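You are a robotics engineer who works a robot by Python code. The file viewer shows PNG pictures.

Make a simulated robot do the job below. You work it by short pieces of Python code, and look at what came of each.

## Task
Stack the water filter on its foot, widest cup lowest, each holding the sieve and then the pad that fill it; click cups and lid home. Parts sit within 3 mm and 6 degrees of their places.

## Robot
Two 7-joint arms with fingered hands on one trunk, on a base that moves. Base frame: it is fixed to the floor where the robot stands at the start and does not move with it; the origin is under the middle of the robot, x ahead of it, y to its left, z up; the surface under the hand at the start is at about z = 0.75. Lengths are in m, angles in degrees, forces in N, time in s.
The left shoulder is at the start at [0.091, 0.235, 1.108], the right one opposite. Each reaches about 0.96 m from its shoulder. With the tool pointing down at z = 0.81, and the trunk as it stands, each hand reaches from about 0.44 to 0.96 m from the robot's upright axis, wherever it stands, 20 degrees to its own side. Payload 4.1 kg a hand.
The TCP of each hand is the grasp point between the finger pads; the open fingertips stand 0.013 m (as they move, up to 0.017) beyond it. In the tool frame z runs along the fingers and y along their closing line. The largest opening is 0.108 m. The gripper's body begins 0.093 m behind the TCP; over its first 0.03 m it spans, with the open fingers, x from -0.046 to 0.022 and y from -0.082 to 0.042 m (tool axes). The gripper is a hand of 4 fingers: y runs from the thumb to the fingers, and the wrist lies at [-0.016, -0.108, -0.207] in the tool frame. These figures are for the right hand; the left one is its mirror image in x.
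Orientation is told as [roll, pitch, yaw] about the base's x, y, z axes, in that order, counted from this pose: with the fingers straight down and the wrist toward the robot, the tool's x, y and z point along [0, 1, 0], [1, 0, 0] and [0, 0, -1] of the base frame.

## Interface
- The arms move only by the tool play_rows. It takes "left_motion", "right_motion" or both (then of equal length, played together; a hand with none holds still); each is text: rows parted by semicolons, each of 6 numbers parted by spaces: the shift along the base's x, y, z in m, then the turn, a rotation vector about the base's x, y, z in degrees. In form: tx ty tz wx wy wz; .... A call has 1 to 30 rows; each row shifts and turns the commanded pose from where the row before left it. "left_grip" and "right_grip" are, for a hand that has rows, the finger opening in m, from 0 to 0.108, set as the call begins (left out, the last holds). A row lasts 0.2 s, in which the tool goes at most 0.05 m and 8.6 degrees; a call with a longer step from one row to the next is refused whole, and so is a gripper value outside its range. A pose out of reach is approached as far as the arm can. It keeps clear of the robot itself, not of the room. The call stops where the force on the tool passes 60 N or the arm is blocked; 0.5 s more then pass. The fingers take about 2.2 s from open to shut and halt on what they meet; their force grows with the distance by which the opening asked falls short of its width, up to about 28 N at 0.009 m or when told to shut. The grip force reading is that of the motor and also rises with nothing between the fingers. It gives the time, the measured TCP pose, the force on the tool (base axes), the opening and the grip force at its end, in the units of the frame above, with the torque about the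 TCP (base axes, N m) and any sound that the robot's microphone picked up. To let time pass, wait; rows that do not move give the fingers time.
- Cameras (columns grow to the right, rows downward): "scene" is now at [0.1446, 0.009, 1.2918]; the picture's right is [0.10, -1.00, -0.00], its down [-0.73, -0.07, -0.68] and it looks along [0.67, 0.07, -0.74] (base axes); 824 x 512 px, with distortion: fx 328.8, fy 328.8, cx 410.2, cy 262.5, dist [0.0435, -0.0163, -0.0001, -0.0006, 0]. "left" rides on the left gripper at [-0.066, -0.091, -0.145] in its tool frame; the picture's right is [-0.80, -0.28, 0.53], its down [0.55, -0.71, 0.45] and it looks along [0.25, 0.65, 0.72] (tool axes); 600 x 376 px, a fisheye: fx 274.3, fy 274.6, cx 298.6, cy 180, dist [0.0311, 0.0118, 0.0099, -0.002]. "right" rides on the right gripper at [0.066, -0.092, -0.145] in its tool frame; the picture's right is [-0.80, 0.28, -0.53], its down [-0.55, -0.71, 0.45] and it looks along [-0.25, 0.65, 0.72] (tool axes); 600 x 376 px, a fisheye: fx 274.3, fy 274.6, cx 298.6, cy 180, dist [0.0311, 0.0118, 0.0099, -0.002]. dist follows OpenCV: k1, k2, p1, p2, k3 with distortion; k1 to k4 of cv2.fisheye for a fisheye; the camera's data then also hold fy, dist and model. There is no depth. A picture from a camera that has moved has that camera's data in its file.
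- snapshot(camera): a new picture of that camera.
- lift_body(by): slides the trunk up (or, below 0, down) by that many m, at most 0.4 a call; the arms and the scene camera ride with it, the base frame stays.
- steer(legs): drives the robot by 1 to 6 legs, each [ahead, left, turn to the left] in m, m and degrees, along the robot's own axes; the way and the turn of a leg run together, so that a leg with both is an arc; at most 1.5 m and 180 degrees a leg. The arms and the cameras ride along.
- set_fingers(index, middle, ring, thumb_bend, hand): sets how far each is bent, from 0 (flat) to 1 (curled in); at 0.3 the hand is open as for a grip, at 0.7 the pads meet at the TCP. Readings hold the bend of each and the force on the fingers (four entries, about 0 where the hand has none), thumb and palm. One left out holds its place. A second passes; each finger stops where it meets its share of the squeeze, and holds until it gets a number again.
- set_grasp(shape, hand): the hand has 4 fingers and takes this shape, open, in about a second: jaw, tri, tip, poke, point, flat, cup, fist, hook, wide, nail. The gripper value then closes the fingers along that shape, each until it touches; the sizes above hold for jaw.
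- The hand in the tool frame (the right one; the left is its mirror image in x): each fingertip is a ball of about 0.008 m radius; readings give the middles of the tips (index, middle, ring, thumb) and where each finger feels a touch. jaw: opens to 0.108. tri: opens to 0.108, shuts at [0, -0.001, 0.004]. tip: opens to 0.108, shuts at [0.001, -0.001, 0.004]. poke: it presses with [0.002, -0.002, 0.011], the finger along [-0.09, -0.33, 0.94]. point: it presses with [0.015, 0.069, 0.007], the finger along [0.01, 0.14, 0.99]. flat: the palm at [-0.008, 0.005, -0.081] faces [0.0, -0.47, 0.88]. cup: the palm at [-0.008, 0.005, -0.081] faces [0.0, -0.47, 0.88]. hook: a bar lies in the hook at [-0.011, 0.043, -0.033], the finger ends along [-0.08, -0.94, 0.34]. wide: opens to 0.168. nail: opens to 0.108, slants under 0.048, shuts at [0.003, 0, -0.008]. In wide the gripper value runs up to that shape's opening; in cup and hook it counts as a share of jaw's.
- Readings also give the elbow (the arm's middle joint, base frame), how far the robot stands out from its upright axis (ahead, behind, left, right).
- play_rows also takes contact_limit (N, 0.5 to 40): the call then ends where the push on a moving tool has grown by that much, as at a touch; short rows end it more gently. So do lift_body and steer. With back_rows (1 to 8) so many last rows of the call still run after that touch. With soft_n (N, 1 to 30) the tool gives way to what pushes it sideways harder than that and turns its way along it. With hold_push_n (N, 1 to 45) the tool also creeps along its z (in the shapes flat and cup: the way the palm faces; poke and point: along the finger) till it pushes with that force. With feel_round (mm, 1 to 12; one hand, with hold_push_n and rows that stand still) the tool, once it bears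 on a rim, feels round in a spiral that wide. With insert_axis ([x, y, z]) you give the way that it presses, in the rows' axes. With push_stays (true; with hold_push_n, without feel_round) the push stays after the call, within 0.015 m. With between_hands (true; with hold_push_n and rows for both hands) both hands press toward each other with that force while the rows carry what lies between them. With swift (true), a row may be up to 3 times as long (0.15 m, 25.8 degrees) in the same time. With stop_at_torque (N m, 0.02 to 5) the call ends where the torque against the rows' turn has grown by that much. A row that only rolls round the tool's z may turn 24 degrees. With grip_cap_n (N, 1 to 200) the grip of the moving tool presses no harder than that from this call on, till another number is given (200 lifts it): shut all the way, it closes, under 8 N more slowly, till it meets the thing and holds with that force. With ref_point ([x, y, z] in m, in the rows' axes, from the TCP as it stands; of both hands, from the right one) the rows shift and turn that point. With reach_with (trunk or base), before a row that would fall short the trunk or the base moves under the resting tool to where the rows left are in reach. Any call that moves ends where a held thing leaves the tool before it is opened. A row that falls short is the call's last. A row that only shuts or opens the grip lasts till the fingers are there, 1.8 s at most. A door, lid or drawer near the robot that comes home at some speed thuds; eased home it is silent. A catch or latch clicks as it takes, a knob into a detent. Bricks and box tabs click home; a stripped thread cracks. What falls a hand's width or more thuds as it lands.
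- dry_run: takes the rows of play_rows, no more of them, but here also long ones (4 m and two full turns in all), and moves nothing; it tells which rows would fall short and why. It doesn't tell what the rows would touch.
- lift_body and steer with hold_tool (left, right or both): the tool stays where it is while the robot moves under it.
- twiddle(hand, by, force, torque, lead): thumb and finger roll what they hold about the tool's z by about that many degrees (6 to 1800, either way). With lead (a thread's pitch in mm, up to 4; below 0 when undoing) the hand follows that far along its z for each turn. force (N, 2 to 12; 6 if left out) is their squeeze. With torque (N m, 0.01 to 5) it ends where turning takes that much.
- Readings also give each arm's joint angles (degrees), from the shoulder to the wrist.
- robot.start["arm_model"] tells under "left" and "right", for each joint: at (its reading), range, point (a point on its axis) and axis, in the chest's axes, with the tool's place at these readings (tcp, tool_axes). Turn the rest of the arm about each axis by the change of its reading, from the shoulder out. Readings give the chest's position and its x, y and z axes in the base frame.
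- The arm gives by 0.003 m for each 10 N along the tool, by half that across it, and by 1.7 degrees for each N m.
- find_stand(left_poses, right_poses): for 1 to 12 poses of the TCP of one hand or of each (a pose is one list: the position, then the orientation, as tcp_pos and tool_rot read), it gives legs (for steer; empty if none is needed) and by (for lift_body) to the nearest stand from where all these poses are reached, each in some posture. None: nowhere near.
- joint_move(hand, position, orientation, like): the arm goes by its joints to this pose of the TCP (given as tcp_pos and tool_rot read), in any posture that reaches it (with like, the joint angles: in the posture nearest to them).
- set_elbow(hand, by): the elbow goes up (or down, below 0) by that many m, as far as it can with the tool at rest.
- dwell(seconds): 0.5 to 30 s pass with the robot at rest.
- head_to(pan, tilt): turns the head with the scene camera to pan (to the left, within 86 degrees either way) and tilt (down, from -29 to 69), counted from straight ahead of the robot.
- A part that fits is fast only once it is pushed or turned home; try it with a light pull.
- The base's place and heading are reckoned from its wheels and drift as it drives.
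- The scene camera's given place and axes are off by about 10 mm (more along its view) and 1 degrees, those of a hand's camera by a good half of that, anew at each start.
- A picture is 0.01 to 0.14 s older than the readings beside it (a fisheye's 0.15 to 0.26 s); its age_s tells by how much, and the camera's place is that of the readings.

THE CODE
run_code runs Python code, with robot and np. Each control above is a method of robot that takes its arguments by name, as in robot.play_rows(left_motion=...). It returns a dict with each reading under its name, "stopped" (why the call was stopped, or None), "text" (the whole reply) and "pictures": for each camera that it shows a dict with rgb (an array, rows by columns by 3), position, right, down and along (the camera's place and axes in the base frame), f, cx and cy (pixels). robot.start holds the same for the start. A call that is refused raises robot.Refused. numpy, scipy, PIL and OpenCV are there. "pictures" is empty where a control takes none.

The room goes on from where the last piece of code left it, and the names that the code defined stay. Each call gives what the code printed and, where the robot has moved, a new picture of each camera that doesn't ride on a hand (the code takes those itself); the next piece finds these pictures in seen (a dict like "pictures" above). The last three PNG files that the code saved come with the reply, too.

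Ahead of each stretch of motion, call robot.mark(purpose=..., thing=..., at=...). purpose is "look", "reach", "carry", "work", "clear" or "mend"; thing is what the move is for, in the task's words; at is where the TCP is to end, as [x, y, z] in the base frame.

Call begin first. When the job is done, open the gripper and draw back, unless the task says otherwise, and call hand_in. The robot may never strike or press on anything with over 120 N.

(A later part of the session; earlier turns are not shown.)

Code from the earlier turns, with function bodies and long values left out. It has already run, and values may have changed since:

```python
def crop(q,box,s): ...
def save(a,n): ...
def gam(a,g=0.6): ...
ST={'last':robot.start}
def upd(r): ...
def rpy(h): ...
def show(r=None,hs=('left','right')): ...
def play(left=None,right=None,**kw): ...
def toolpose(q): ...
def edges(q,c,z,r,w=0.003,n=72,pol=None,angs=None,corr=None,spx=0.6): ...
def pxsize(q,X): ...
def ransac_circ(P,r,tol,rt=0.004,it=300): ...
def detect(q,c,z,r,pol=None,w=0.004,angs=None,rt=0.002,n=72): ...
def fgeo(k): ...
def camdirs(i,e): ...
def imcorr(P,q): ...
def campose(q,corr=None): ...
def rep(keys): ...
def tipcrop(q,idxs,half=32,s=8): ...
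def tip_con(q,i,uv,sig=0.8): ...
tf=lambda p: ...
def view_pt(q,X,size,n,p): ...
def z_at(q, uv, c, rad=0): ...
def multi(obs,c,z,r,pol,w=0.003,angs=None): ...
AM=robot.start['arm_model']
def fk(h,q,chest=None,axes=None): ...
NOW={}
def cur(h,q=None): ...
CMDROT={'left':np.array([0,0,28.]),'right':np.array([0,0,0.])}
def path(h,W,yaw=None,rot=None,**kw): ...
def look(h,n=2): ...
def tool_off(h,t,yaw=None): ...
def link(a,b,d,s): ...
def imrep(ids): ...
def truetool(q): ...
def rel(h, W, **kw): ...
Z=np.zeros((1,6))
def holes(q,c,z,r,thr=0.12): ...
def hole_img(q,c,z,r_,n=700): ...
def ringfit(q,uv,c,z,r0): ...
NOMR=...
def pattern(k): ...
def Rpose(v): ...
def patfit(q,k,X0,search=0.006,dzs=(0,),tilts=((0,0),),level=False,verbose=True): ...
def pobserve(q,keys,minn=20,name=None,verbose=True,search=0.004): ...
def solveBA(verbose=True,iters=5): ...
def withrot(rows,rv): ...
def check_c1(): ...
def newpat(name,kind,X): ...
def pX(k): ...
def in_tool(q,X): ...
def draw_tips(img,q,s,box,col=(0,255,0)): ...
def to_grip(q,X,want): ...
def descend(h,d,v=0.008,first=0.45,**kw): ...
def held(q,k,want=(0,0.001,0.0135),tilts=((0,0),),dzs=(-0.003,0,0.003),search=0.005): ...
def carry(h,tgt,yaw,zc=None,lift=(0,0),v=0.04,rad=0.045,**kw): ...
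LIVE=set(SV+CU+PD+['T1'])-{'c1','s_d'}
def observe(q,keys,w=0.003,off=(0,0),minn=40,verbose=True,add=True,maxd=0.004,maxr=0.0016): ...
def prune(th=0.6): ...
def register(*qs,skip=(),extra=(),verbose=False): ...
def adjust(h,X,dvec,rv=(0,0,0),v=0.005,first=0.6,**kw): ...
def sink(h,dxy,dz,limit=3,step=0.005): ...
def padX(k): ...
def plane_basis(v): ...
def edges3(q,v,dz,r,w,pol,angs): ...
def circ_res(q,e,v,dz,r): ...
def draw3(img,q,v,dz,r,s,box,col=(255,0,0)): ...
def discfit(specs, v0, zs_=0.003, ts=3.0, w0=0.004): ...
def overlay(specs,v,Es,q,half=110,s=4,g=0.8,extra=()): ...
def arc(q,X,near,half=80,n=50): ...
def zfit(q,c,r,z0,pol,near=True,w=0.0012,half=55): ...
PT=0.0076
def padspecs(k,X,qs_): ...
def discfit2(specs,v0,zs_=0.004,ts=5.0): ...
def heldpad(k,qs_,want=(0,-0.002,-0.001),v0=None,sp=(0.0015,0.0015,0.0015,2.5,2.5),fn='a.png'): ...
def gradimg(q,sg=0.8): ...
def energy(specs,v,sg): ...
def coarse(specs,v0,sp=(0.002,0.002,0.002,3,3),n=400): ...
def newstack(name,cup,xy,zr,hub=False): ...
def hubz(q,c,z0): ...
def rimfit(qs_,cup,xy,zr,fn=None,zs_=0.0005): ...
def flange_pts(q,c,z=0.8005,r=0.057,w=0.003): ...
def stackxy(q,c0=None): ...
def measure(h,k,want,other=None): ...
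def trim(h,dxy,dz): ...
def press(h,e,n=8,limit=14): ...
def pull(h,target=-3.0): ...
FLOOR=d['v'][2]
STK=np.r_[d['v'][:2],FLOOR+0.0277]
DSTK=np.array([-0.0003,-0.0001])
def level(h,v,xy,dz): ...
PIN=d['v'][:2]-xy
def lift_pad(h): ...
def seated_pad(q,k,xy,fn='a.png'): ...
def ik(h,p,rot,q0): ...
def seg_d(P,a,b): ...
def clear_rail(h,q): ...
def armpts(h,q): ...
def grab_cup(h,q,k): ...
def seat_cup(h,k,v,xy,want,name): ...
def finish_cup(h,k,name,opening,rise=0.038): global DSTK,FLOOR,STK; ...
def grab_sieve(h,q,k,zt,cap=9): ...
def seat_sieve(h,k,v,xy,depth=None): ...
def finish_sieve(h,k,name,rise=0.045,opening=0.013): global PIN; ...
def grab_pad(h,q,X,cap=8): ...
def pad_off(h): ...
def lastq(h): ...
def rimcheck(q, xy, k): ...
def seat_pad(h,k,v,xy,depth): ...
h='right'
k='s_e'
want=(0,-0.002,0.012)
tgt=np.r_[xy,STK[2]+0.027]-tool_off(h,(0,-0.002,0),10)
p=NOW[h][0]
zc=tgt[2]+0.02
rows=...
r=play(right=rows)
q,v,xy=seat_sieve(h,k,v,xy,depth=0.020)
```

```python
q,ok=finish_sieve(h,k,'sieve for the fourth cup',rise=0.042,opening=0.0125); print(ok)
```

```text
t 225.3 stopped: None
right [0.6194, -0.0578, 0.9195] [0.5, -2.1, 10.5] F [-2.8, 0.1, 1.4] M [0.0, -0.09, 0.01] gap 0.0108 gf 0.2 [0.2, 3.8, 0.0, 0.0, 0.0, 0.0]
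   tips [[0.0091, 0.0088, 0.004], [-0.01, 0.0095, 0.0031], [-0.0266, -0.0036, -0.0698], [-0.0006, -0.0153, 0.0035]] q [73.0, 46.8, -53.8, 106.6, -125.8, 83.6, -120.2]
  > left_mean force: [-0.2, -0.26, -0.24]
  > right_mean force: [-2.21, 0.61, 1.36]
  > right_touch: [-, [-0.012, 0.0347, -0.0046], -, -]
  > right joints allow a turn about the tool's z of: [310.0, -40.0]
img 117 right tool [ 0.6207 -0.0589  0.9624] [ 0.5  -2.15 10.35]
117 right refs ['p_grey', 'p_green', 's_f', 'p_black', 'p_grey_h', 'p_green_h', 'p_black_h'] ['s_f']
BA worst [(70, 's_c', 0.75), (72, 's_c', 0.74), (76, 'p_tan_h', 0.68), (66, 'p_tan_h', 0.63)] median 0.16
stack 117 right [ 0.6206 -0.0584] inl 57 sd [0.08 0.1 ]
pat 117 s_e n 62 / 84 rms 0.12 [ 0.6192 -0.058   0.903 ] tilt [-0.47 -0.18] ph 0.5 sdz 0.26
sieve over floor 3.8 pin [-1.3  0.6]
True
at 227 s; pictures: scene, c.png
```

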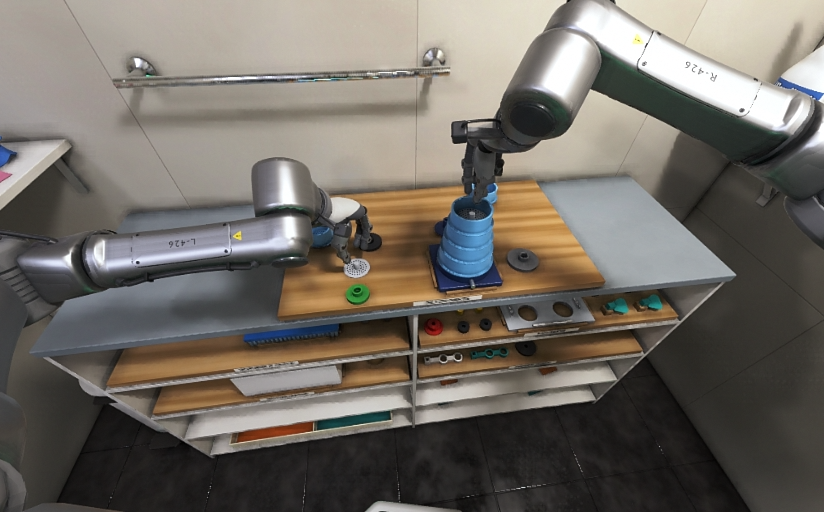

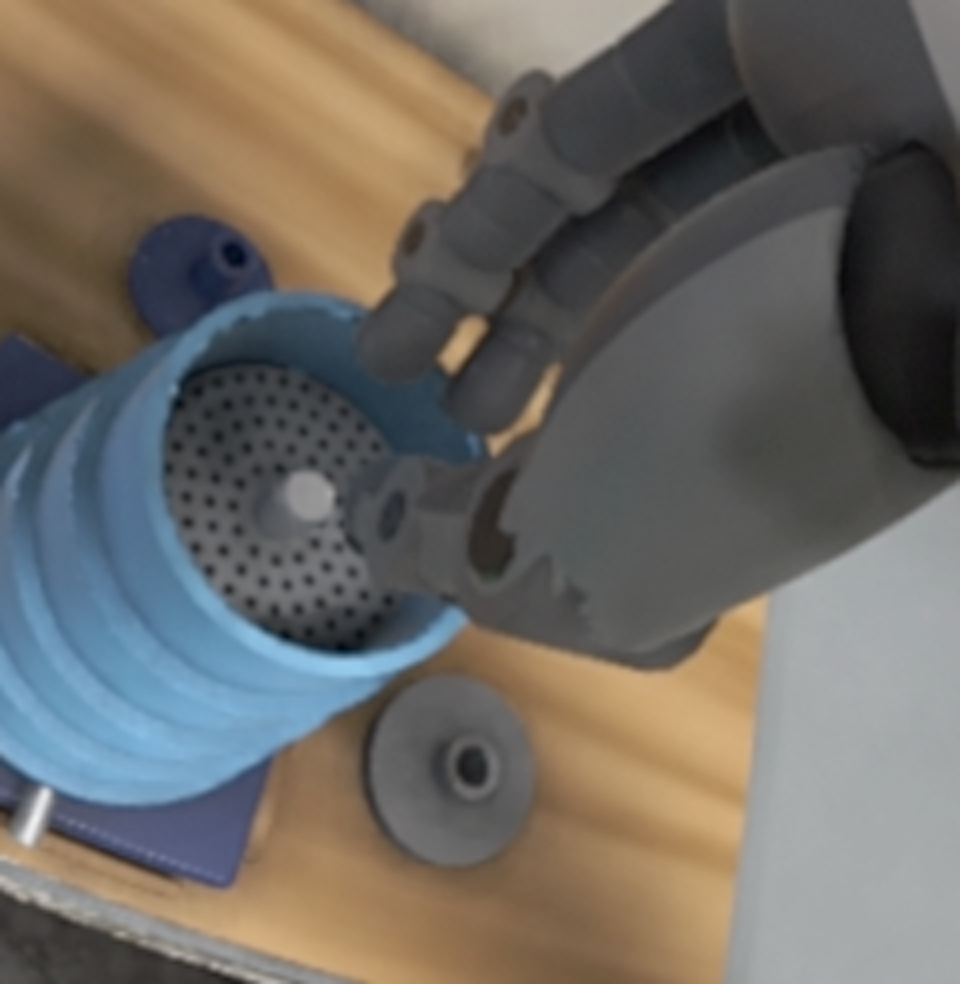

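```python
STK[:2]=[0.6206,-0.0584]
h='right'; k='p_grey'; print(CMDROT, NOMR[k])
tgt=np.r_[padX(k)[:2]-tool_off(h,(0.0008,-0.001,0),12)[:2],0.806]
robot.mark(purpose="reach",thing="grey pad",at=[float(tgt[0]),float(tgt[1]),0.777])
upd(robot.set_grasp(shape='nail',hand=h)); cur(h)
rows=path(h,[[0.645,-0.185,0.962],tgt],yaw=12,v=0.04,rad=0.045); print(len(rows))
r=play(right=rows,right_grip=0.033); show(r,[h])
q=look(h); register(q); stackxy(q)
v=heldpad(k,[q],v0=np.r_[padX(k),0,0],sp=(0.0007,0.0007,0.0005,0.3,0.3)); print(padX(k))
save(gam(q['rgb'],0.7),'b.png')
```

```text
{'left': array([  0.,   0., -20.]), 'right': array([ 0.52233544, -1.60625357,  9.99267779])} 0.033
10
t 230.9 stopped: None
right [0.6484, -0.187, 0.8048] [0.2, -0.4, 12.6] F [0.0, -0.3, -0.1] M [0.0, 0.0, 0.01] gap 0.0333 gf 0.0 [0.0, 0.1, 0.0, 0.0, 0.0, 0.0]
   tips [[0.0014, 0.0239, -0.0074], [-0.0099, -0.0042, -0.0495], [-0.027, -0.0071, -0.0586], [-0.0007, -0.025, -0.0096]] q [56.6, 58.1, -53.5, 101.4, -126.1, 64.4, -136.5]
  > right joints allow a turn about the tool's z of: [320.0, -20.0]
img 118 right tool [ 0.6482 -0.1874  0.8038] [ 0.13 -0.41 12.5 ]
118 right refs ['c5', 'p_grey', 's_c', 'p_grey_h'] ['s_c']
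BA worst [(70, 's_c', 0.75), (72, 's_c', 0.74), (76, 'p_tan_h', 0.68), (66, 'p_tan_h', 0.63)] median 0.16
stack 118 right [ 0.6207 -0.0582] inl 50 sd [0.05 0.06]
disc [ 0.6477 -0.1863  0.7801] tilt [0.11 0.88] sd [0.15 0.07 0.27] [0.26 0.21] inl [(74, 90), (29, 36), (35, 36)]
   in tool [ 1.2 -0.9 24.5]
[ 0.64830778 -0.18657549  0.77897589]
at 231 s; pictures: scene, a.png, b.png
```

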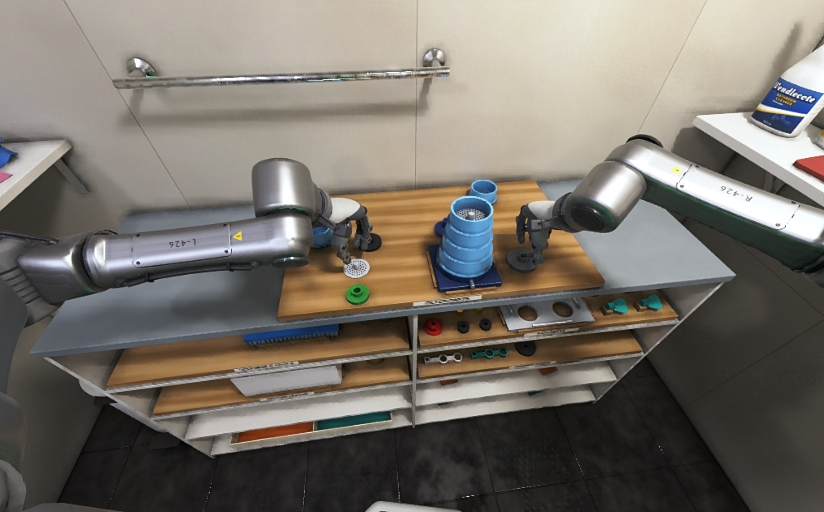

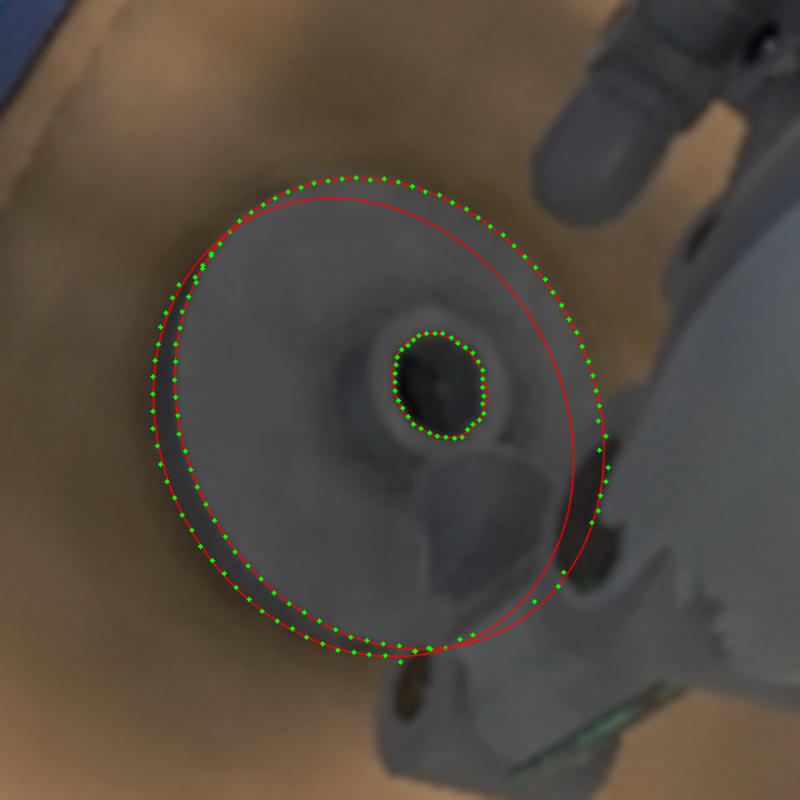

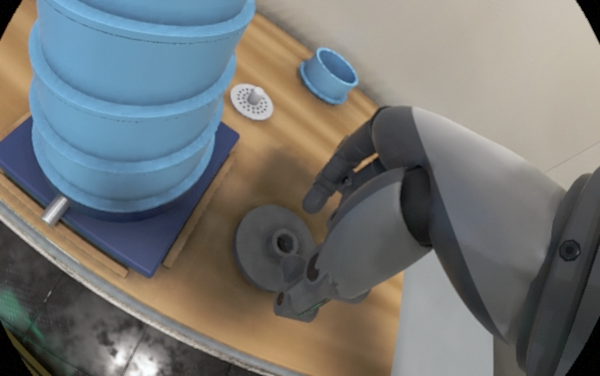

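```python
X=(v[:3]+padX(k))/2
ok=grab_pad(h,q,X); print(ok); LIVE.discard(k)
if ok:
    robot.mark(purpose="carry",thing="grey pad",at=[float(STK[0]),float(STK[1]),float(STK[2]-0.004)])
    ok=lift_pad(h); print(ok); cur(h); w=pad_off(h); print(w)
    q=look(h); register(q); v=heldpad(k,[q],want=w)
```

```text
descend [  0.5   0.4 -27. ]
t 232.7 stopped: None
right [0.6475, -0.1848, 0.7783] [0.2, -0.4, 12.7] F [0.4, -0.2, 1.2] M [-0.01, 0.0, 0.01] gap 0.0334 gf 0.1 [0.0, 0.0, 0.0, 0.1, 0.1, 0.1]
   tips [[0.0014, 0.0239, -0.0074], [-0.0099, -0.0042, -0.0495], [-0.027, -0.0071, -0.0586], [-0.0007, -0.025, -0.0096]] q [54.9, 57.0, -54.6, 100.5, -128.4, 62.5, -136.0]
  > right joints allow a turn about the tool's z of: [320.0, -20.0]
t 233.7 stopped: None
right [0.6472, -0.1847, 0.7796] [0.2, -0.5, 12.7] F [-0.2, -0.4, 4.5] M [0.03, -0.01, 0.01] gap 0.0336 gf 0.2 [2.6, 0.0, 0.0, 0.1, 1.4, 0.1]
   tips [[0.0016, 0.0242, -0.0075], [-0.0099, -0.0042, -0.0495], [-0.027, -0.0071, -0.0586], [-0.0007, -0.025, -0.0096]] q [54.9, 56.9, -54.6, 100.4, -128.6, 62.3, -135.9]
  > left_mean force: [-0.22, -0.09, -0.07]
  > right_mean force: [0.42, -0.11, 2.03]
  > right_touch: [[0.0055, 0.0217, 0.0005], -, -, [0.0032, -0.021, 0.0009]]
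  > right joints allow a turn about the tool's z of: [320.0, -20.0]
t 235.4 stopped: None
right [0.6476, -0.1849, 0.7795] [0.2, -0.4, 12.6] F [-0.1, -0.4, -0.1] M [-0.02, -0.04, -0.01] gap 0.0158 gf 6.6 [6.6, 0.0, 0.1, 0.1, 5.8, 0.1]
   tips [[0.0029, 0.0123, -0.0083], [-0.0093, -0.0044, -0.054], [-0.0271, -0.0072, -0.0624], [0.0006, -0.0184, -0.0089]] q [54.9, 56.9, -54.6, 100.3, -128.5, 62.4, -135.9]
  > left_mean force: [0.07, 0.13, 0.27]
  > right_mean force: [0.48, -0.09, 3.11]
  > right_touch: [[0.0013, 0.008, -0.0078], -, -, [-0.001, -0.0119, -0.0089]]
  > right joints allow a turn about the tool's z of: [320.0, -20.0]
t 236.7 stopped: None
right [0.6486, -0.184, 0.7775] [0.3, -0.5, 12.6] F [-1.0, -1.3, 8.2] M [0.05, -0.02, -0.04] gap 0.0167 gf 7.8 [11.9, 0.0, 0.0, 0.0, 10.0, 0.0]
   tips [[0.004, 0.0117, -0.008], [-0.0101, -0.0022, -0.0629], [-0.026, -0.0047, -0.0712], [0.0007, -0.0191, -0.0095]] q [54.8, 56.8, -54.7, 100.1, -128.6, 62.1, -136.0]
  > left_mean force: [0.08, 0.06, -0.09]
  > right_mean force: [-0.08, -0.56, 7.26]
  > right_touch: [[0.0027, 0.0085, -0.0033], -, -, [0.0007, -0.013, -0.0071]]
  > right joints allow a turn about the tool's z of: [330.0, -20.0]
True
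t 238.0 stopped: None
right [0.6473, -0.1848, 0.8066] [0.2, -0.4, 12.7] F [-0.2, -0.5, -0.6] M [0.0, -0.01, 0.0] gap 0.0158 gf 3.5 [3.4, 0.0, 0.0, 0.1, 3.4, 0.0]
   tips [[0.0034, 0.0125, -0.0068], [-0.0096, -0.0033, -0.0607], [-0.027, -0.0057, -0.0671], [0.0012, -0.0182, -0.0085]] q [57.0, 58.1, -53.9, 101.6, -126.1, 64.4, -136.1]
  > right_touch: [[-0.0001, 0.0081, -0.0079], -, -, [-0.0024, -0.0122, -0.009]]
  > right joints allow a turn about the tool's z of: [320.0, -20.0]
True
[ 0.0023  -0.00285 -0.001  ]
img 119 right tool [ 0.6466 -0.185   0.8052] [ 0.19 -0.33 12.5 ]
119 right refs ['s_c'] ['s_c']
BA worst [(70, 's_c', 0.75), (72, 's_c', 0.74), (76, 'p_tan_h', 0.68), (66, 'p_tan_h', 0.63)] median 0.16
disc [ 0.6447 -0.1864  0.8063] tilt [0.26 3.1 ] sd [0.2  0.07 0.32] [0.35 0.25] inl [(40, 90), (29, 36), (16, 36)]
   in tool [-0.5 -3.6 -0.7]
at 238 s; pictures: scene, a.png
```

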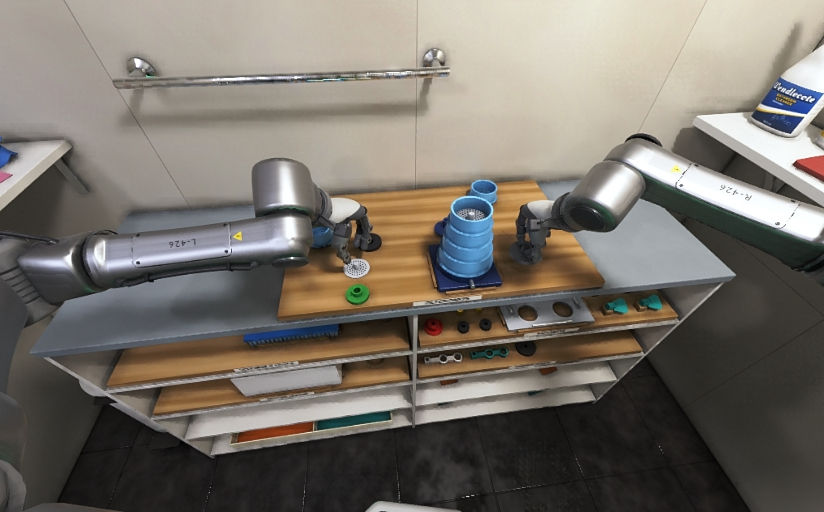

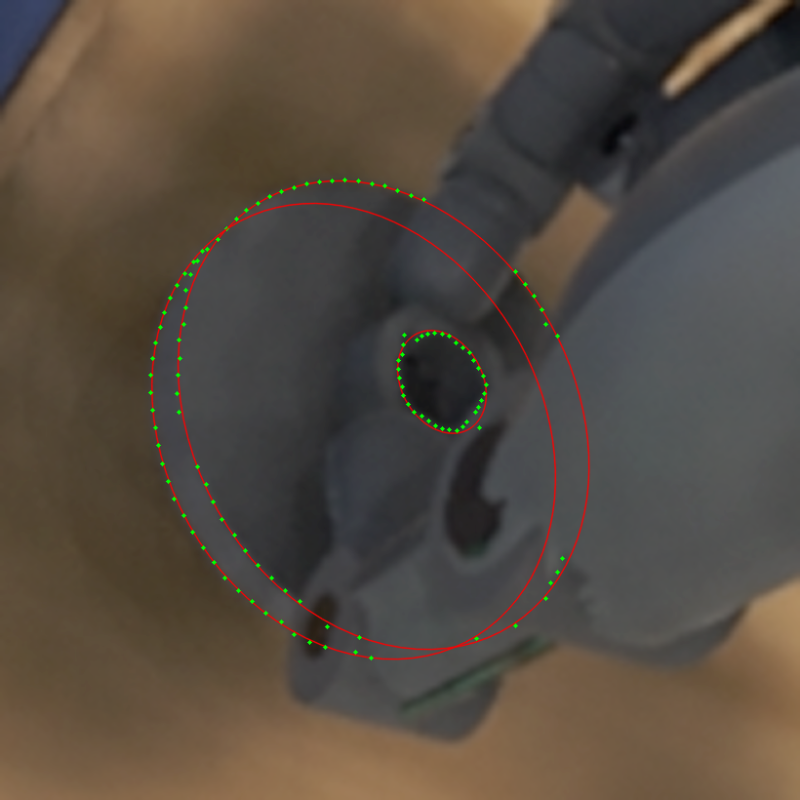

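```python
w=np.array([-0.0005,-0.0036,-0.0007])
tgt=np.r_[STK[:2]+PIN*0.4,STK[2]+0.021]-tool_off(h,(w[0],w[1],0),12)
p=NOW[h][0]; zc=tgt[2]+0.016
rows=path(h,[[p[0]-0.003,p[1]+0.01,zc],[tgt[0],tgt[1],zc],tgt],yaw=12,v=0.03,rad=0.04); print(len(rows))
r=play(right=rows); show(r,[h])
q,v,xy=measure(h,k,w); print('off',((v[:2]-xy-DSTK)*1000).round(1),'gap',(v[2]-PT-STK[2])*1000)
save(gam(q['rgb'],0.7),'b.png')
```

```text
12
t 240.9 stopped: None
right [0.6251, -0.055, 0.9491] [0.1, -0.4, 12.6] F [0.6, 0.3, -0.1] M [-0.02, 0.0, -0.03] gap 0.0162 gf 3.2 [2.9, 0.1, 0.0, 0.1, 2.9, 0.1]
   tips [[0.0031, 0.0131, -0.0077], [-0.009, -0.0043, -0.0586], [-0.027, -0.0057, -0.0671], [0.0011, -0.0182, -0.0094]] q [76.7, 46.9, -53.3, 103.1, -120.3, 84.1, -124.7]
  > right_touch: [[-0.0003, 0.0082, -0.008], -, -, [-0.0017, -0.0111, -0.0097]]
  > right joints allow a turn about the tool's z of: [330.0, -30.0]
img 120 right tool [ 0.6259 -0.0557  0.9493] [ 0.15 -0.38 12.48]
120 right refs ['p_green', 's_f', 'p_black', 'p_green_h', 'p_black_h'] ['s_f']
BA worst [(70, 's_c', 0.75), (72, 's_c', 0.74), (76, 'p_tan_h', 0.68), (66, 'p_tan_h', 0.63)] median 0.16
stack 120 right [ 0.6204 -0.0589] inl 57 sd [0.07 0.09]
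disc [ 0.6225 -0.0576  0.95  ] tilt [0.98 2.58] sd [0.19 0.1  0.3 ] [0.36 0.28] inl [(45, 90), (22, 36), (21, 36)]
   in tool [-0.5 -3.9 -1.1]
off [2.2 1.4] gap 15.38532504034562
at 241 s; pictures: scene, a.png, b.png
```

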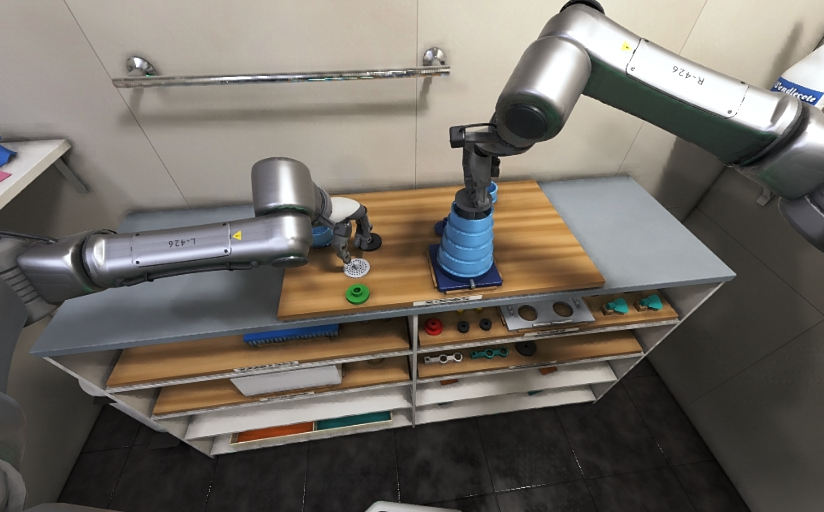

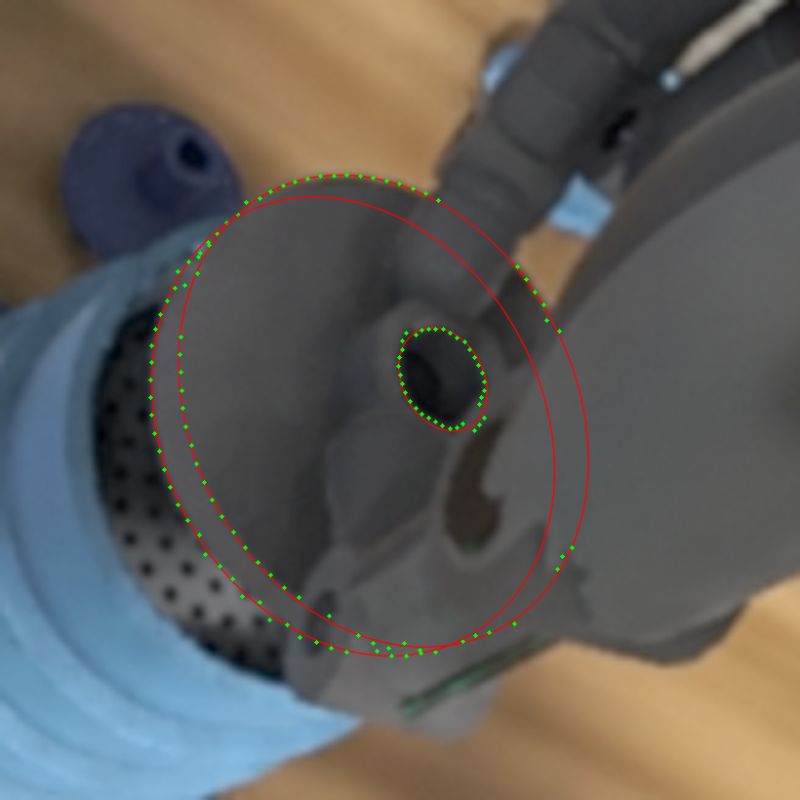

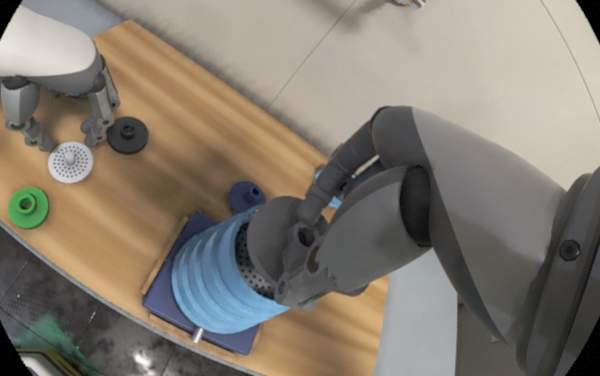

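```python
q,v,xy=seat_pad(h,k,v,xy,0.0025)
```

```text
img 121 right tool [ 0.6246 -0.0584  0.9397] [-0.52 -1.68 12.36]
121 right refs ['p_green', 's_f', 'p_black', 'p_green_h', 'p_black_h'] ['s_f']
BA worst [(70, 's_c', 0.75), (72, 's_c', 0.74), (76, 'p_tan_h', 0.68), (66, 'p_tan_h', 0.64)] median 0.16
stack 121 right [ 0.6205 -0.0588] inl 54 sd [0.08 0.1 ]
disc [ 0.6202 -0.0596  0.9403] tilt [0.23 0.98] sd [0.19 0.08 0.3 ] [0.39 0.28] inl [(43, 90), (28, 36), (19, 36)]
   in tool [-0.4 -3.8 -0.8]
   rim says [0.4 1.1] inl 33
off [ 0.3 -1. ] gap 5.8
t 243.9 stopped: None
right [0.6219, -0.0561, 0.921] [-0.6, -1.6, 12.6] F [-0.5, 0.6, -0.1] M [0.0, 0.0, 0.0] gap 0.0162 gf 3.5 [2.9, 0.0, 0.0, 0.0, 2.8, 0.1]
   tips [[0.0031, 0.0131, -0.0077], [-0.009, -0.0043, -0.0586], [-0.027, -0.0057, -0.0671], [0.0011, -0.0182, -0.0094]] q [74.6, 47.0, -55.0, 105.4, -124.1, 82.6, -122.6]
  > right_touch: [[0.0006, 0.0086, -0.0082], -, -, [-0.0016, -0.0123, -0.0094]]
  > right joints allow a turn about the tool's z of: [330.0, -30.0]
img 122 right tool [ 0.6232 -0.0567  0.9222] [-0.58 -1.72 12.46]
122 right refs ['p_green', 's_f', 'p_black', 'p_green_h', 'p_black_h'] ['s_f']
BA worst [(70, 's_c', 0.75), (72, 's_c', 0.74), (76, 'p_tan_h', 0.68), (66, 'p_tan_h', 0.64)] median 0.16
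face below rim (if not slipped) 3.7 off [-1.1  0.6]
at 244 s; pictures: scene, a.png, b.png
```

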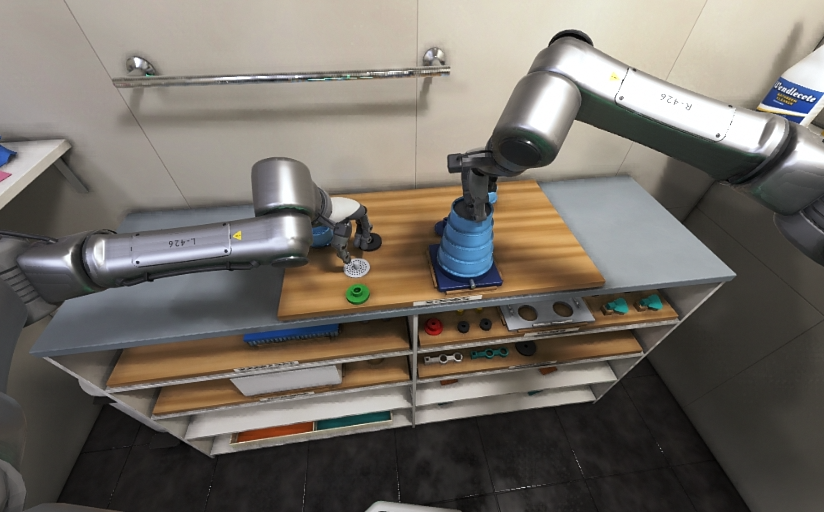

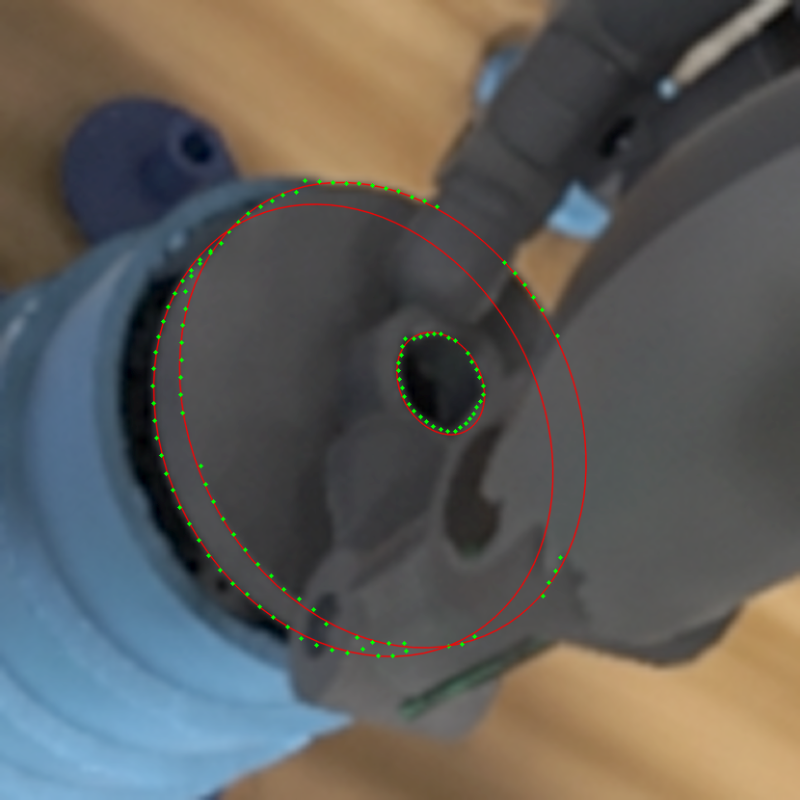

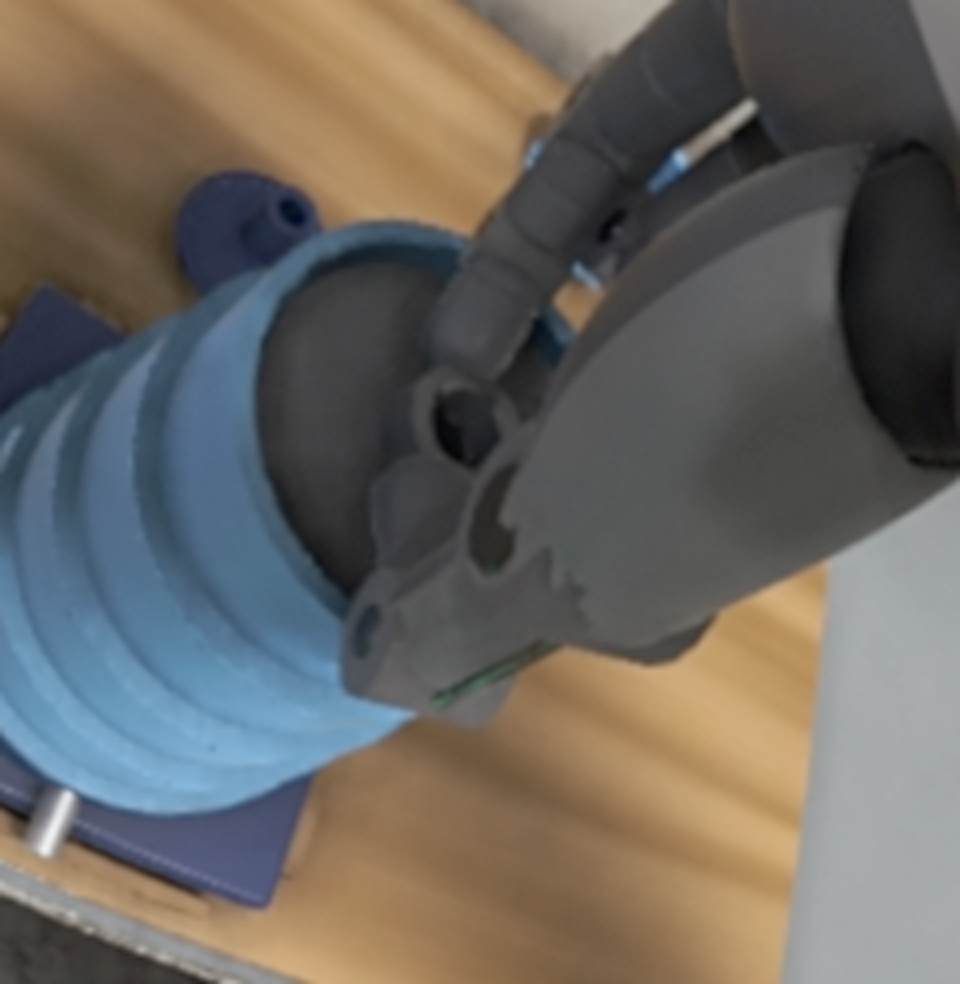

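```python
robot.mark(purpose="clear",thing="grey pad",at=[float(STK[0]),float(STK[1]),0.96])
r=play(right=Z,right_grip=0.024); show(r,[h])
r=play(right=rel(h,[[0,0,0.038]],v=0.015))
q=look(h); register(q); xy=stackxy(q); seated_pad(q,k,xy+DSTK)
save(gam(crop(q,(190,130,430,376),4),0.55),'b.png')
```

```text
t 245.3 stopped: None
right [0.6219, -0.0561, 0.9212] [-0.6, -1.6, 12.6] F [-0.1, -0.2, -0.4] M [0.01, -0.02, 0.01] gap 0.0229 gf 0.0 [0.0, 0.1, 0.0, 0.0, 0.0, 0.0]
   tips [[0.0017, 0.0208, -0.007], [-0.0092, -0.0041, -0.0522], [-0.0273, -0.0071, -0.0602], [0.0005, -0.0208, -0.0093]] q [74.6, 47.0, -55.0, 105.4, -124.1, 82.6, -122.6]
  > left_mean force: [0.16, -0.05, -0.05]
  > right_mean force: [0.2, 0.25, 0.16]
  > right joints allow a turn about the tool's z of: [330.0, -30.0]
img 123 right tool [ 0.6215 -0.0575  0.9582] [-0.56 -1.67 12.47]
123 right refs ['p_green', 's_f', 'p_black', 'p_green_h', 'p_black_h'] ['s_f']
BA worst [(70, 's_c', 0.75), (72, 's_c', 0.74), (76, 'p_tan_h', 0.68), (66, 'p_tan_h', 0.64)] median 0.16
stack 123 right [ 0.6204 -0.0585] inl 58 sd [0.07 0.09]
disc [ 0.6207 -0.0588  0.9083] tilt [-1.15  0.68] sd [0.54 0.24 0.87] [0.38 0.33] inl [(36, 50), (21, 36), (35, 36)]
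pad above its seat: scan -0.5 fit -1.6 mm, offset [ 0.4 -0.2]
at 247 s; pictures: scene, a.png, b.png
```

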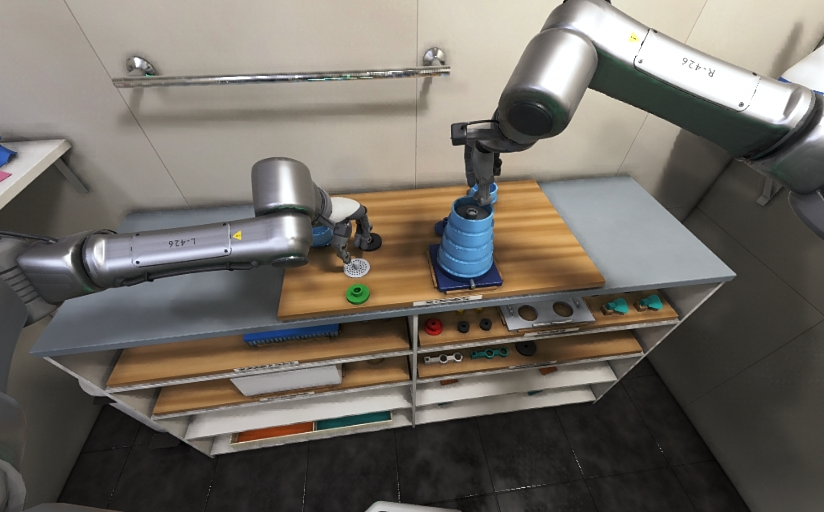

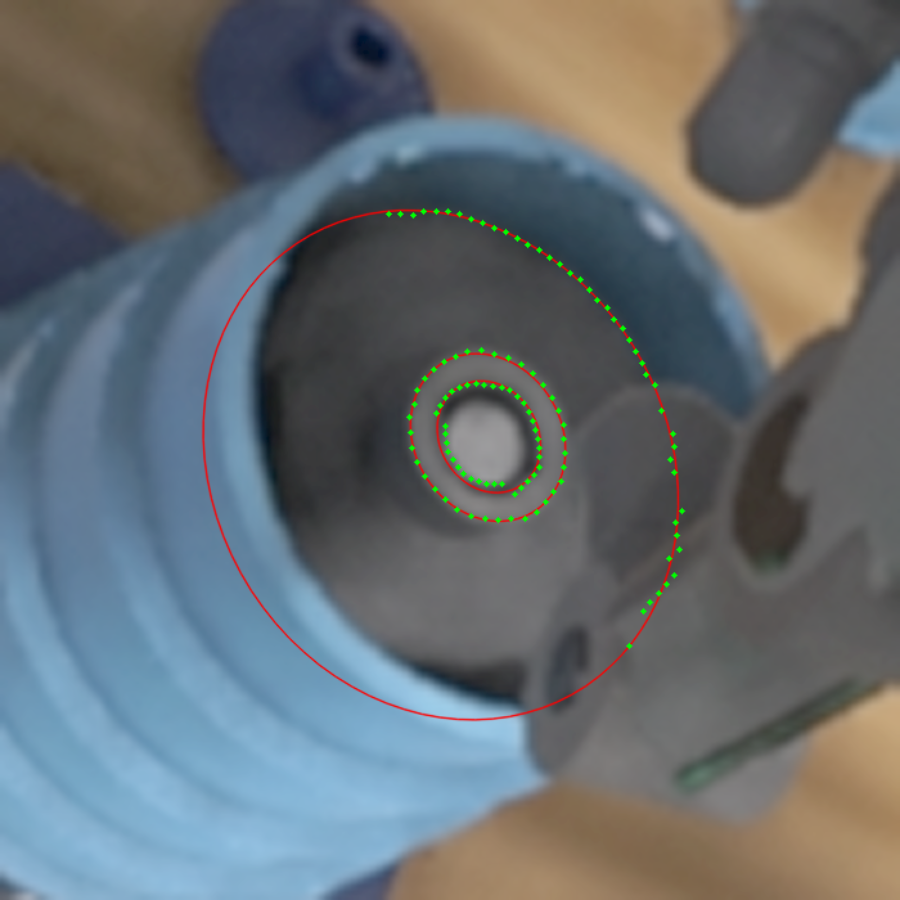

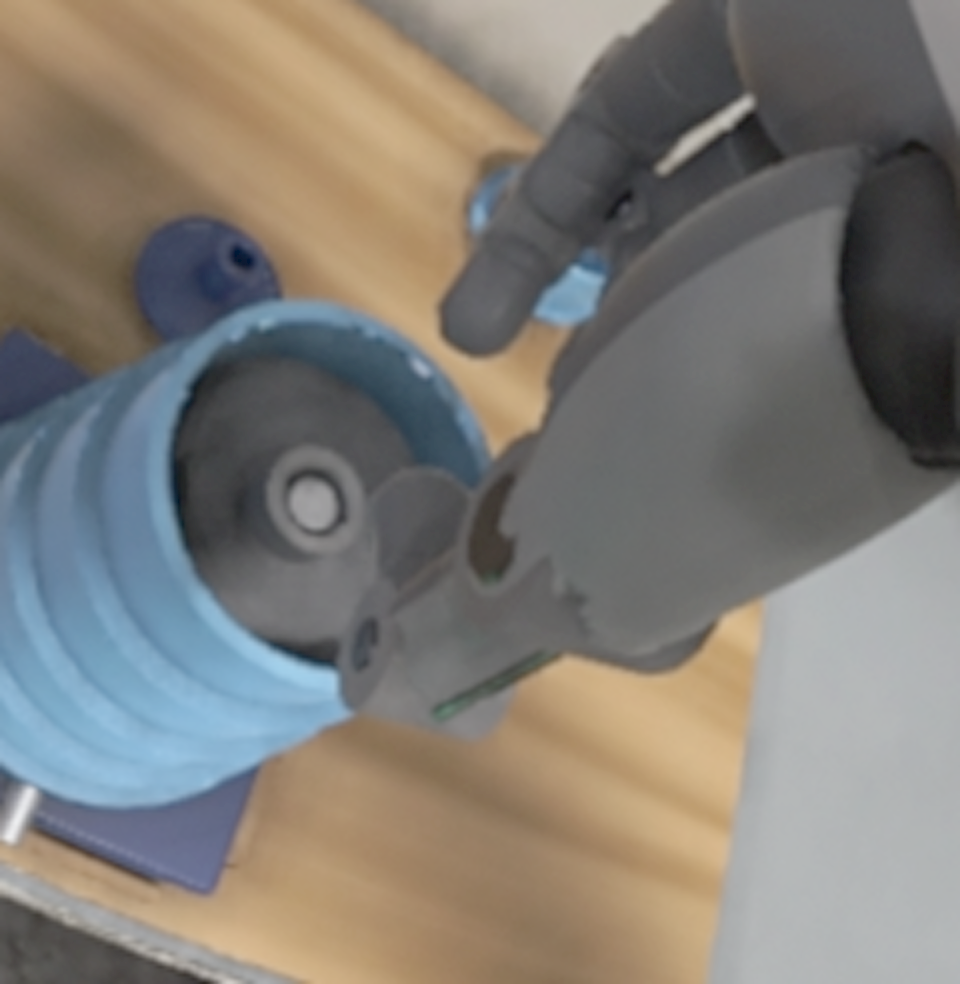

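```python
STK[:2]=xy+DSTK
q0=np.array(ST['last']['right_joint angles'])
for yaw in (-10,-5,0):
    qq=q0.copy(); print('yaw',yaw)
    for u,p in [(0.3,(0.70,-0.08,0.955)),(0.6,(0.78,-0.105,0.91)),(0.85,(0.85,-0.112,0.86)),(1,(0.872,-0.112,0.834)),(1,(0.872,-0.112,0.80))]:
        qq=ik('right',np.array(p),[0,0,12+u*(yaw-12)],qq); print(p,qq.round(0),clear_rail('right',qq))
print(AM['right']['range'])
```

```text
yaw -10
(0.7, -0.08, 0.955) [  79.   45.  -54.   88. -121.   82. -130.] (177, 249, array([ 0.67, -0.58,  0.46]))
(0.78, -0.105, 0.91) [  77.   39.  -56.   70. -125.   75. -134.] (124, 177, array([ 0.56, -0.71,  0.43]))
(0.85, -0.112, 0.86) [  78.   30.  -56.   47. -129.   66. -140.] (98, 110, array([ 0.42, -0.82,  0.39]))
(0.872, -0.112, 0.834) [  79.   24.  -55.   35. -130.   62. -141.] (89, 88, array([ 0.36, -0.85,  0.38]))
(0.872, -0.112, 0.8) [  77.   23.  -56.   33. -131.   59. -141.] (103, 88, array([ 0.36, -0.85,  0.38]))
yaw -5
(0.7, -0.08, 0.955) [  78.   45.  -54.   88. -121.   81. -131.] (177, 248, array([ 0.67, -0.58,  0.45]))
(0.78, -0.105, 0.91) [  77.   40.  -55.   70. -124.   73. -138.] (125, 176, array([ 0.56, -0.72,  0.41]))
(0.85, -0.112, 0.86) [  77.   30.  -55.   47. -126.   64. -145.] (102, 110, array([ 0.42, -0.84,  0.35]))
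(0.872, -0.112, 0.834) [  78.   25.  -55.   36. -128.   60. -147.] (93, 89, array([ 0.36, -0.88,  0.33]))
(0.872, -0.112, 0.8) [  76.   23.  -55.   33. -128.   57. -147.] (106, 89, array([ 0.35, -0.88,  0.32]))
yaw 0
(0.7, -0.08, 0.955) [  78.   45.  -54.   88. -120.   80. -133.] (177, 248, array([ 0.68, -0.59,  0.44]))
(0.78, -0.105, 0.91) [  76.   40.  -55.   70. -123.   72. -141.] (126, 176, array([ 0.56, -0.73,  0.38]))
(0.85, -0.112, 0.86) [  77.   31.  -54.   47. -124.   63. -150.] (105, 110, array([ 0.42, -0.86,  0.3 ]))
(0.872, -0.112, 0.834) [  77.   26.  -54.   36. -125.   58. -154.] (96, 88, array([ 0.35, -0.9 ,  0.26]))
(0.872, -0.112, 0.8) [  75.   24.  -54.   33. -125.   55. -154.] (108, 88, array([ 0.35, -0.9 ,  0.26]))
[[-66.0, 170.0], [-23.0, 147.0], [-147.0, 147.0], [2.0, 144.0], [-164.0, 164.0], [-115.0, 115.0], [-172.0, 172.0]]
at 247 s; pictures: none, as the robot has not moved
```

```python
h='right'; k='c5'
tgt=np.r_[pX(k)[:2]-tool_off(h,(-0.002,0.0005,0),-5)[:2],0.834]
robot.mark(purpose="reach",thing="fifth cup",at=[float(tgt[0]),float(tgt[1]),0.80])
upd(robot.set_grasp(shape='tri',hand=h)); cur(h)
rows=path(h,[[0.755,-0.11,0.962],[0.865,-0.112,0.862],tgt],yaw=-5,v=0.04,rad=0.04,rspan=(0.05,0.85)); print(len(rows))
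r=play(right=rows,right_grip=0.082); show(r,[h])
qr=look(h); register(qr); print('in tool',(in_tool(qr,pX(k))*1000).round(1))
save(gam(qr['rgb'],0.7),'a.png')
```

```text
11
t 250.7 stopped: None
right [0.8741, -0.1115, 0.8355] [0.3, -0.4, -4.5] F [0.5, -0.1, 1.0] M [0.03, 0.01, 0.0] gap 0.0819 gf 0.0 [0.0, 0.1, 0.0, 0.0, 0.1, 0.0]
   tips [[0.0092, 0.049, 0.0043], [-0.0092, 0.0483, 0.0045], [-0.0266, -0.0072, -0.0596], [-0.0056, -0.0495, 0.0031]] q [78.4, 26.6, -56.6, 38.3, -126.0, 59.8, -146.0]
  > right joints allow a turn about the tool's z of: [40.0, -10.0]
img 124 right tool [ 0.8743 -0.111   0.8378] [ 0.38 -0.31 -4.66]
124 right refs ['c5'] ['c5']
BA worst [(70, 's_c', 0.75), (72, 's_c', 0.74), (76, 'p_tan_h', 0.68), (66, 'p_tan_h', 0.64)] median 0.16
in tool [-1.9 -2.  56.2]
at 251 s; pictures: scene, a.png
```

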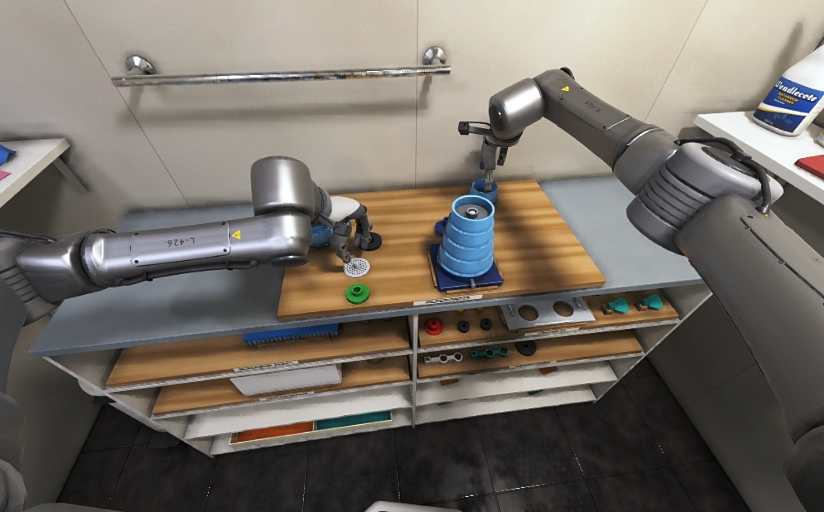

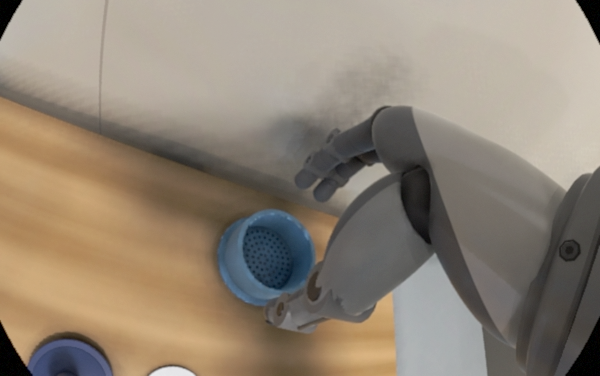

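```python
ok=grab_cup('right',qr,'c5'); print(ok)
qr=look('right'); save(gam(qr['rgb'],0.7),'a.png'); d=held(qr,'c5',want=(-0.002,0,0.0195))
```

```text
descend [ -2.3   0.6 -36.7]
t 252.2 stopped: None
right [0.8703, -0.1099, 0.7979] [0.3, -0.3, -4.3] F [0.6, -1.5, -0.5] M [0.02, -0.01, -0.01] gap 0.0819 gf 0.0 [0.1, 0.1, 0.0, 0.0, 0.0, 0.1]
   tips [[0.0092, 0.049, 0.0043], [-0.0092, 0.0483, 0.0045], [-0.0266, -0.0072, -0.0596], [-0.0056, -0.0495, 0.0031]] q [76.0, 25.3, -57.8, 37.4, -126.9, 56.7, -144.9]
  > right joints allow a turn about the tool's z of: [30.0, -10.0]
t 253.9 stopped: None
right [0.8704, -0.1099, 0.798] [0.3, -0.4, -4.3] F [-0.5, 0.4, 0.5] M [-0.03, 0.02, 0.0] gap 0.0536 gf 28.0 [13.4, 13.9, 0.1, 0.1, 27.4, 0.1]
   tips [[0.0099, 0.0362, 0.0039], [-0.0093, 0.0383, 0.0038], [-0.027, -0.0073, -0.0649], [-0.0046, -0.0369, 0.0039]] q [76.0, 25.3, -57.8, 37.5, -127.0, 56.6, -144.9]
  > left_mean force: [0.08, 0.05, 0.04]
  > right_mean force: [-0.09, -0.01, 0.0]
  > right_touch: [[0.0071, 0.0322, 0.0041], [-0.0084, 0.033, 0.0041], -, [-0.0029, -0.0323, 0.0027]]
  > right joints allow a turn about the tool's z of: [30.0, -10.0]
True
img 125 right tool [ 0.8701 -0.111   0.7975] [ 0.28 -0.4  -4.63]
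pat 125 c5 n 57 / 90 rms 0.13 [ 0.8699 -0.1127  0.7805] tilt [-0.34 -0.14] ph 41.5 sdz 0.27
   in tool [-1.8 -0.2 17. ]
at 254 s; pictures: scene, a.png
```

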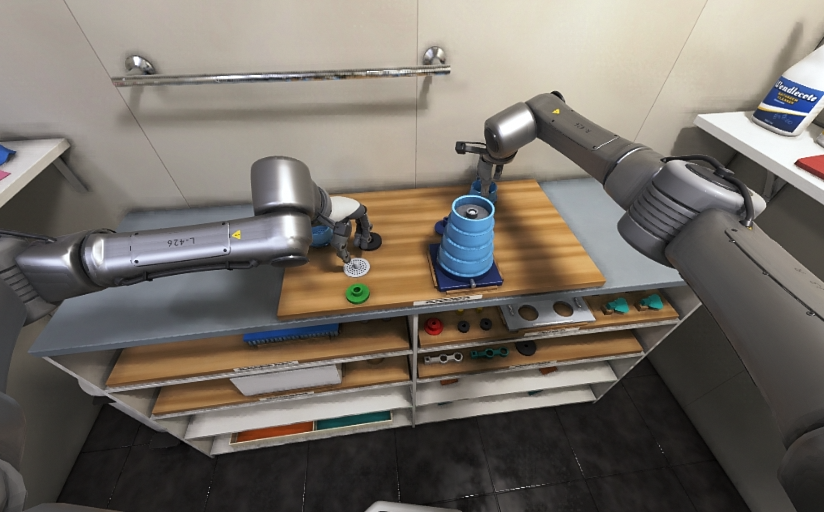

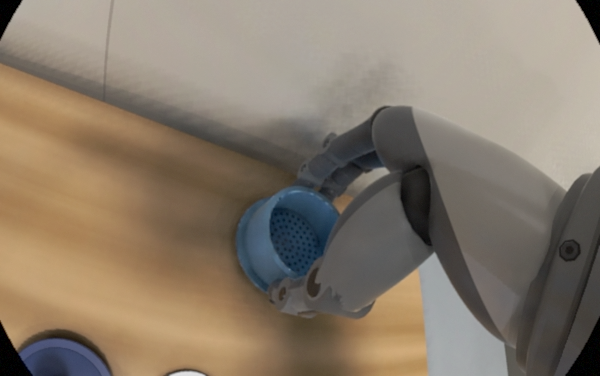

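```python
h='right'; k='c5'; want=(-0.0018,0,0.017)
xy=STK[:2]-DSTK
tgt=np.r_[xy,STK[2]+0.039]-tool_off(h,(-0.0018,0,0),10)
robot.mark(purpose="carry",thing="fifth cup",at=[float(tgt[0]),float(tgt[1]),float(STK[2]+0.021)])
p=NOW[h][0]; zc=tgt[2]+0.02
rows=path(h,[[p[0]-0.004,p[1],0.85],[0.745,-0.10,zc],[tgt[0],tgt[1],zc],tgt],yaw=10,v=0.04,rad=0.04,rspan=(0.25,0.9)); print(len(rows))
r=play(right=rows); show(r,[h])
q,v,xy=measure(h,k,want); print('off',((v[:2]-xy)*1000).round(1),'gap',(v[2]-0.0088-STK[2])*1000)
save(gam(q['rgb'],0.7),'a.png')
```

```text
12
t 257.0 stopped: None
right [0.621, -0.0569, 0.9674] [0.1, -0.3, 10.4] F [0.7, 0.0, -0.1] M [-0.01, 0.01, -0.03] gap 0.052 gf 28.0 [14.5, 14.4, 0.0, 0.1, 27.2, 0.0]
   tips [[0.0099, 0.0362, 0.0039], [-0.0092, 0.0381, 0.0037], [-0.0269, -0.0051, -0.0714], [-0.0046, -0.0369, 0.0039]] q [77.9, 46.9, -52.1, 103.8, -120.0, 87.3, -122.6]
  > right_touch: [[0.0085, 0.0323, 0.0034], [-0.0078, 0.0328, 0.0043], -, [-0.0024, -0.0326, 0.0026]]
  > right joints allow a turn about the tool's z of: [330.0, -40.0]
img 126 right tool [ 0.6215 -0.0577  0.9697] [-1.000e-02 -4.300e-01  1.029e+01]
126 right refs ['p_green', 's_f', 'p_black', 'p_green_h', 'p_black_h'] ['s_f']
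BA worst [(70, 's_c', 0.75), (72, 's_c', 0.74), (76, 'p_tan_h', 0.67), (66, 'p_tan_h', 0.64)] median 0.16
stack 126 right [ 0.6205 -0.0587] inl 57 sd [0.08 0.09]
pat 126 c5 n 59 / 90 rms 0.14 [ 0.6209 -0.0586  0.9528] tilt [-0.24 -0.12] ph 57.1 sdz 0.27
   in tool [-1.1 -0.6 16.6]
off [0.3 0.2] gap 17.006215774331366
at 257 s; pictures: scene, a.png
```

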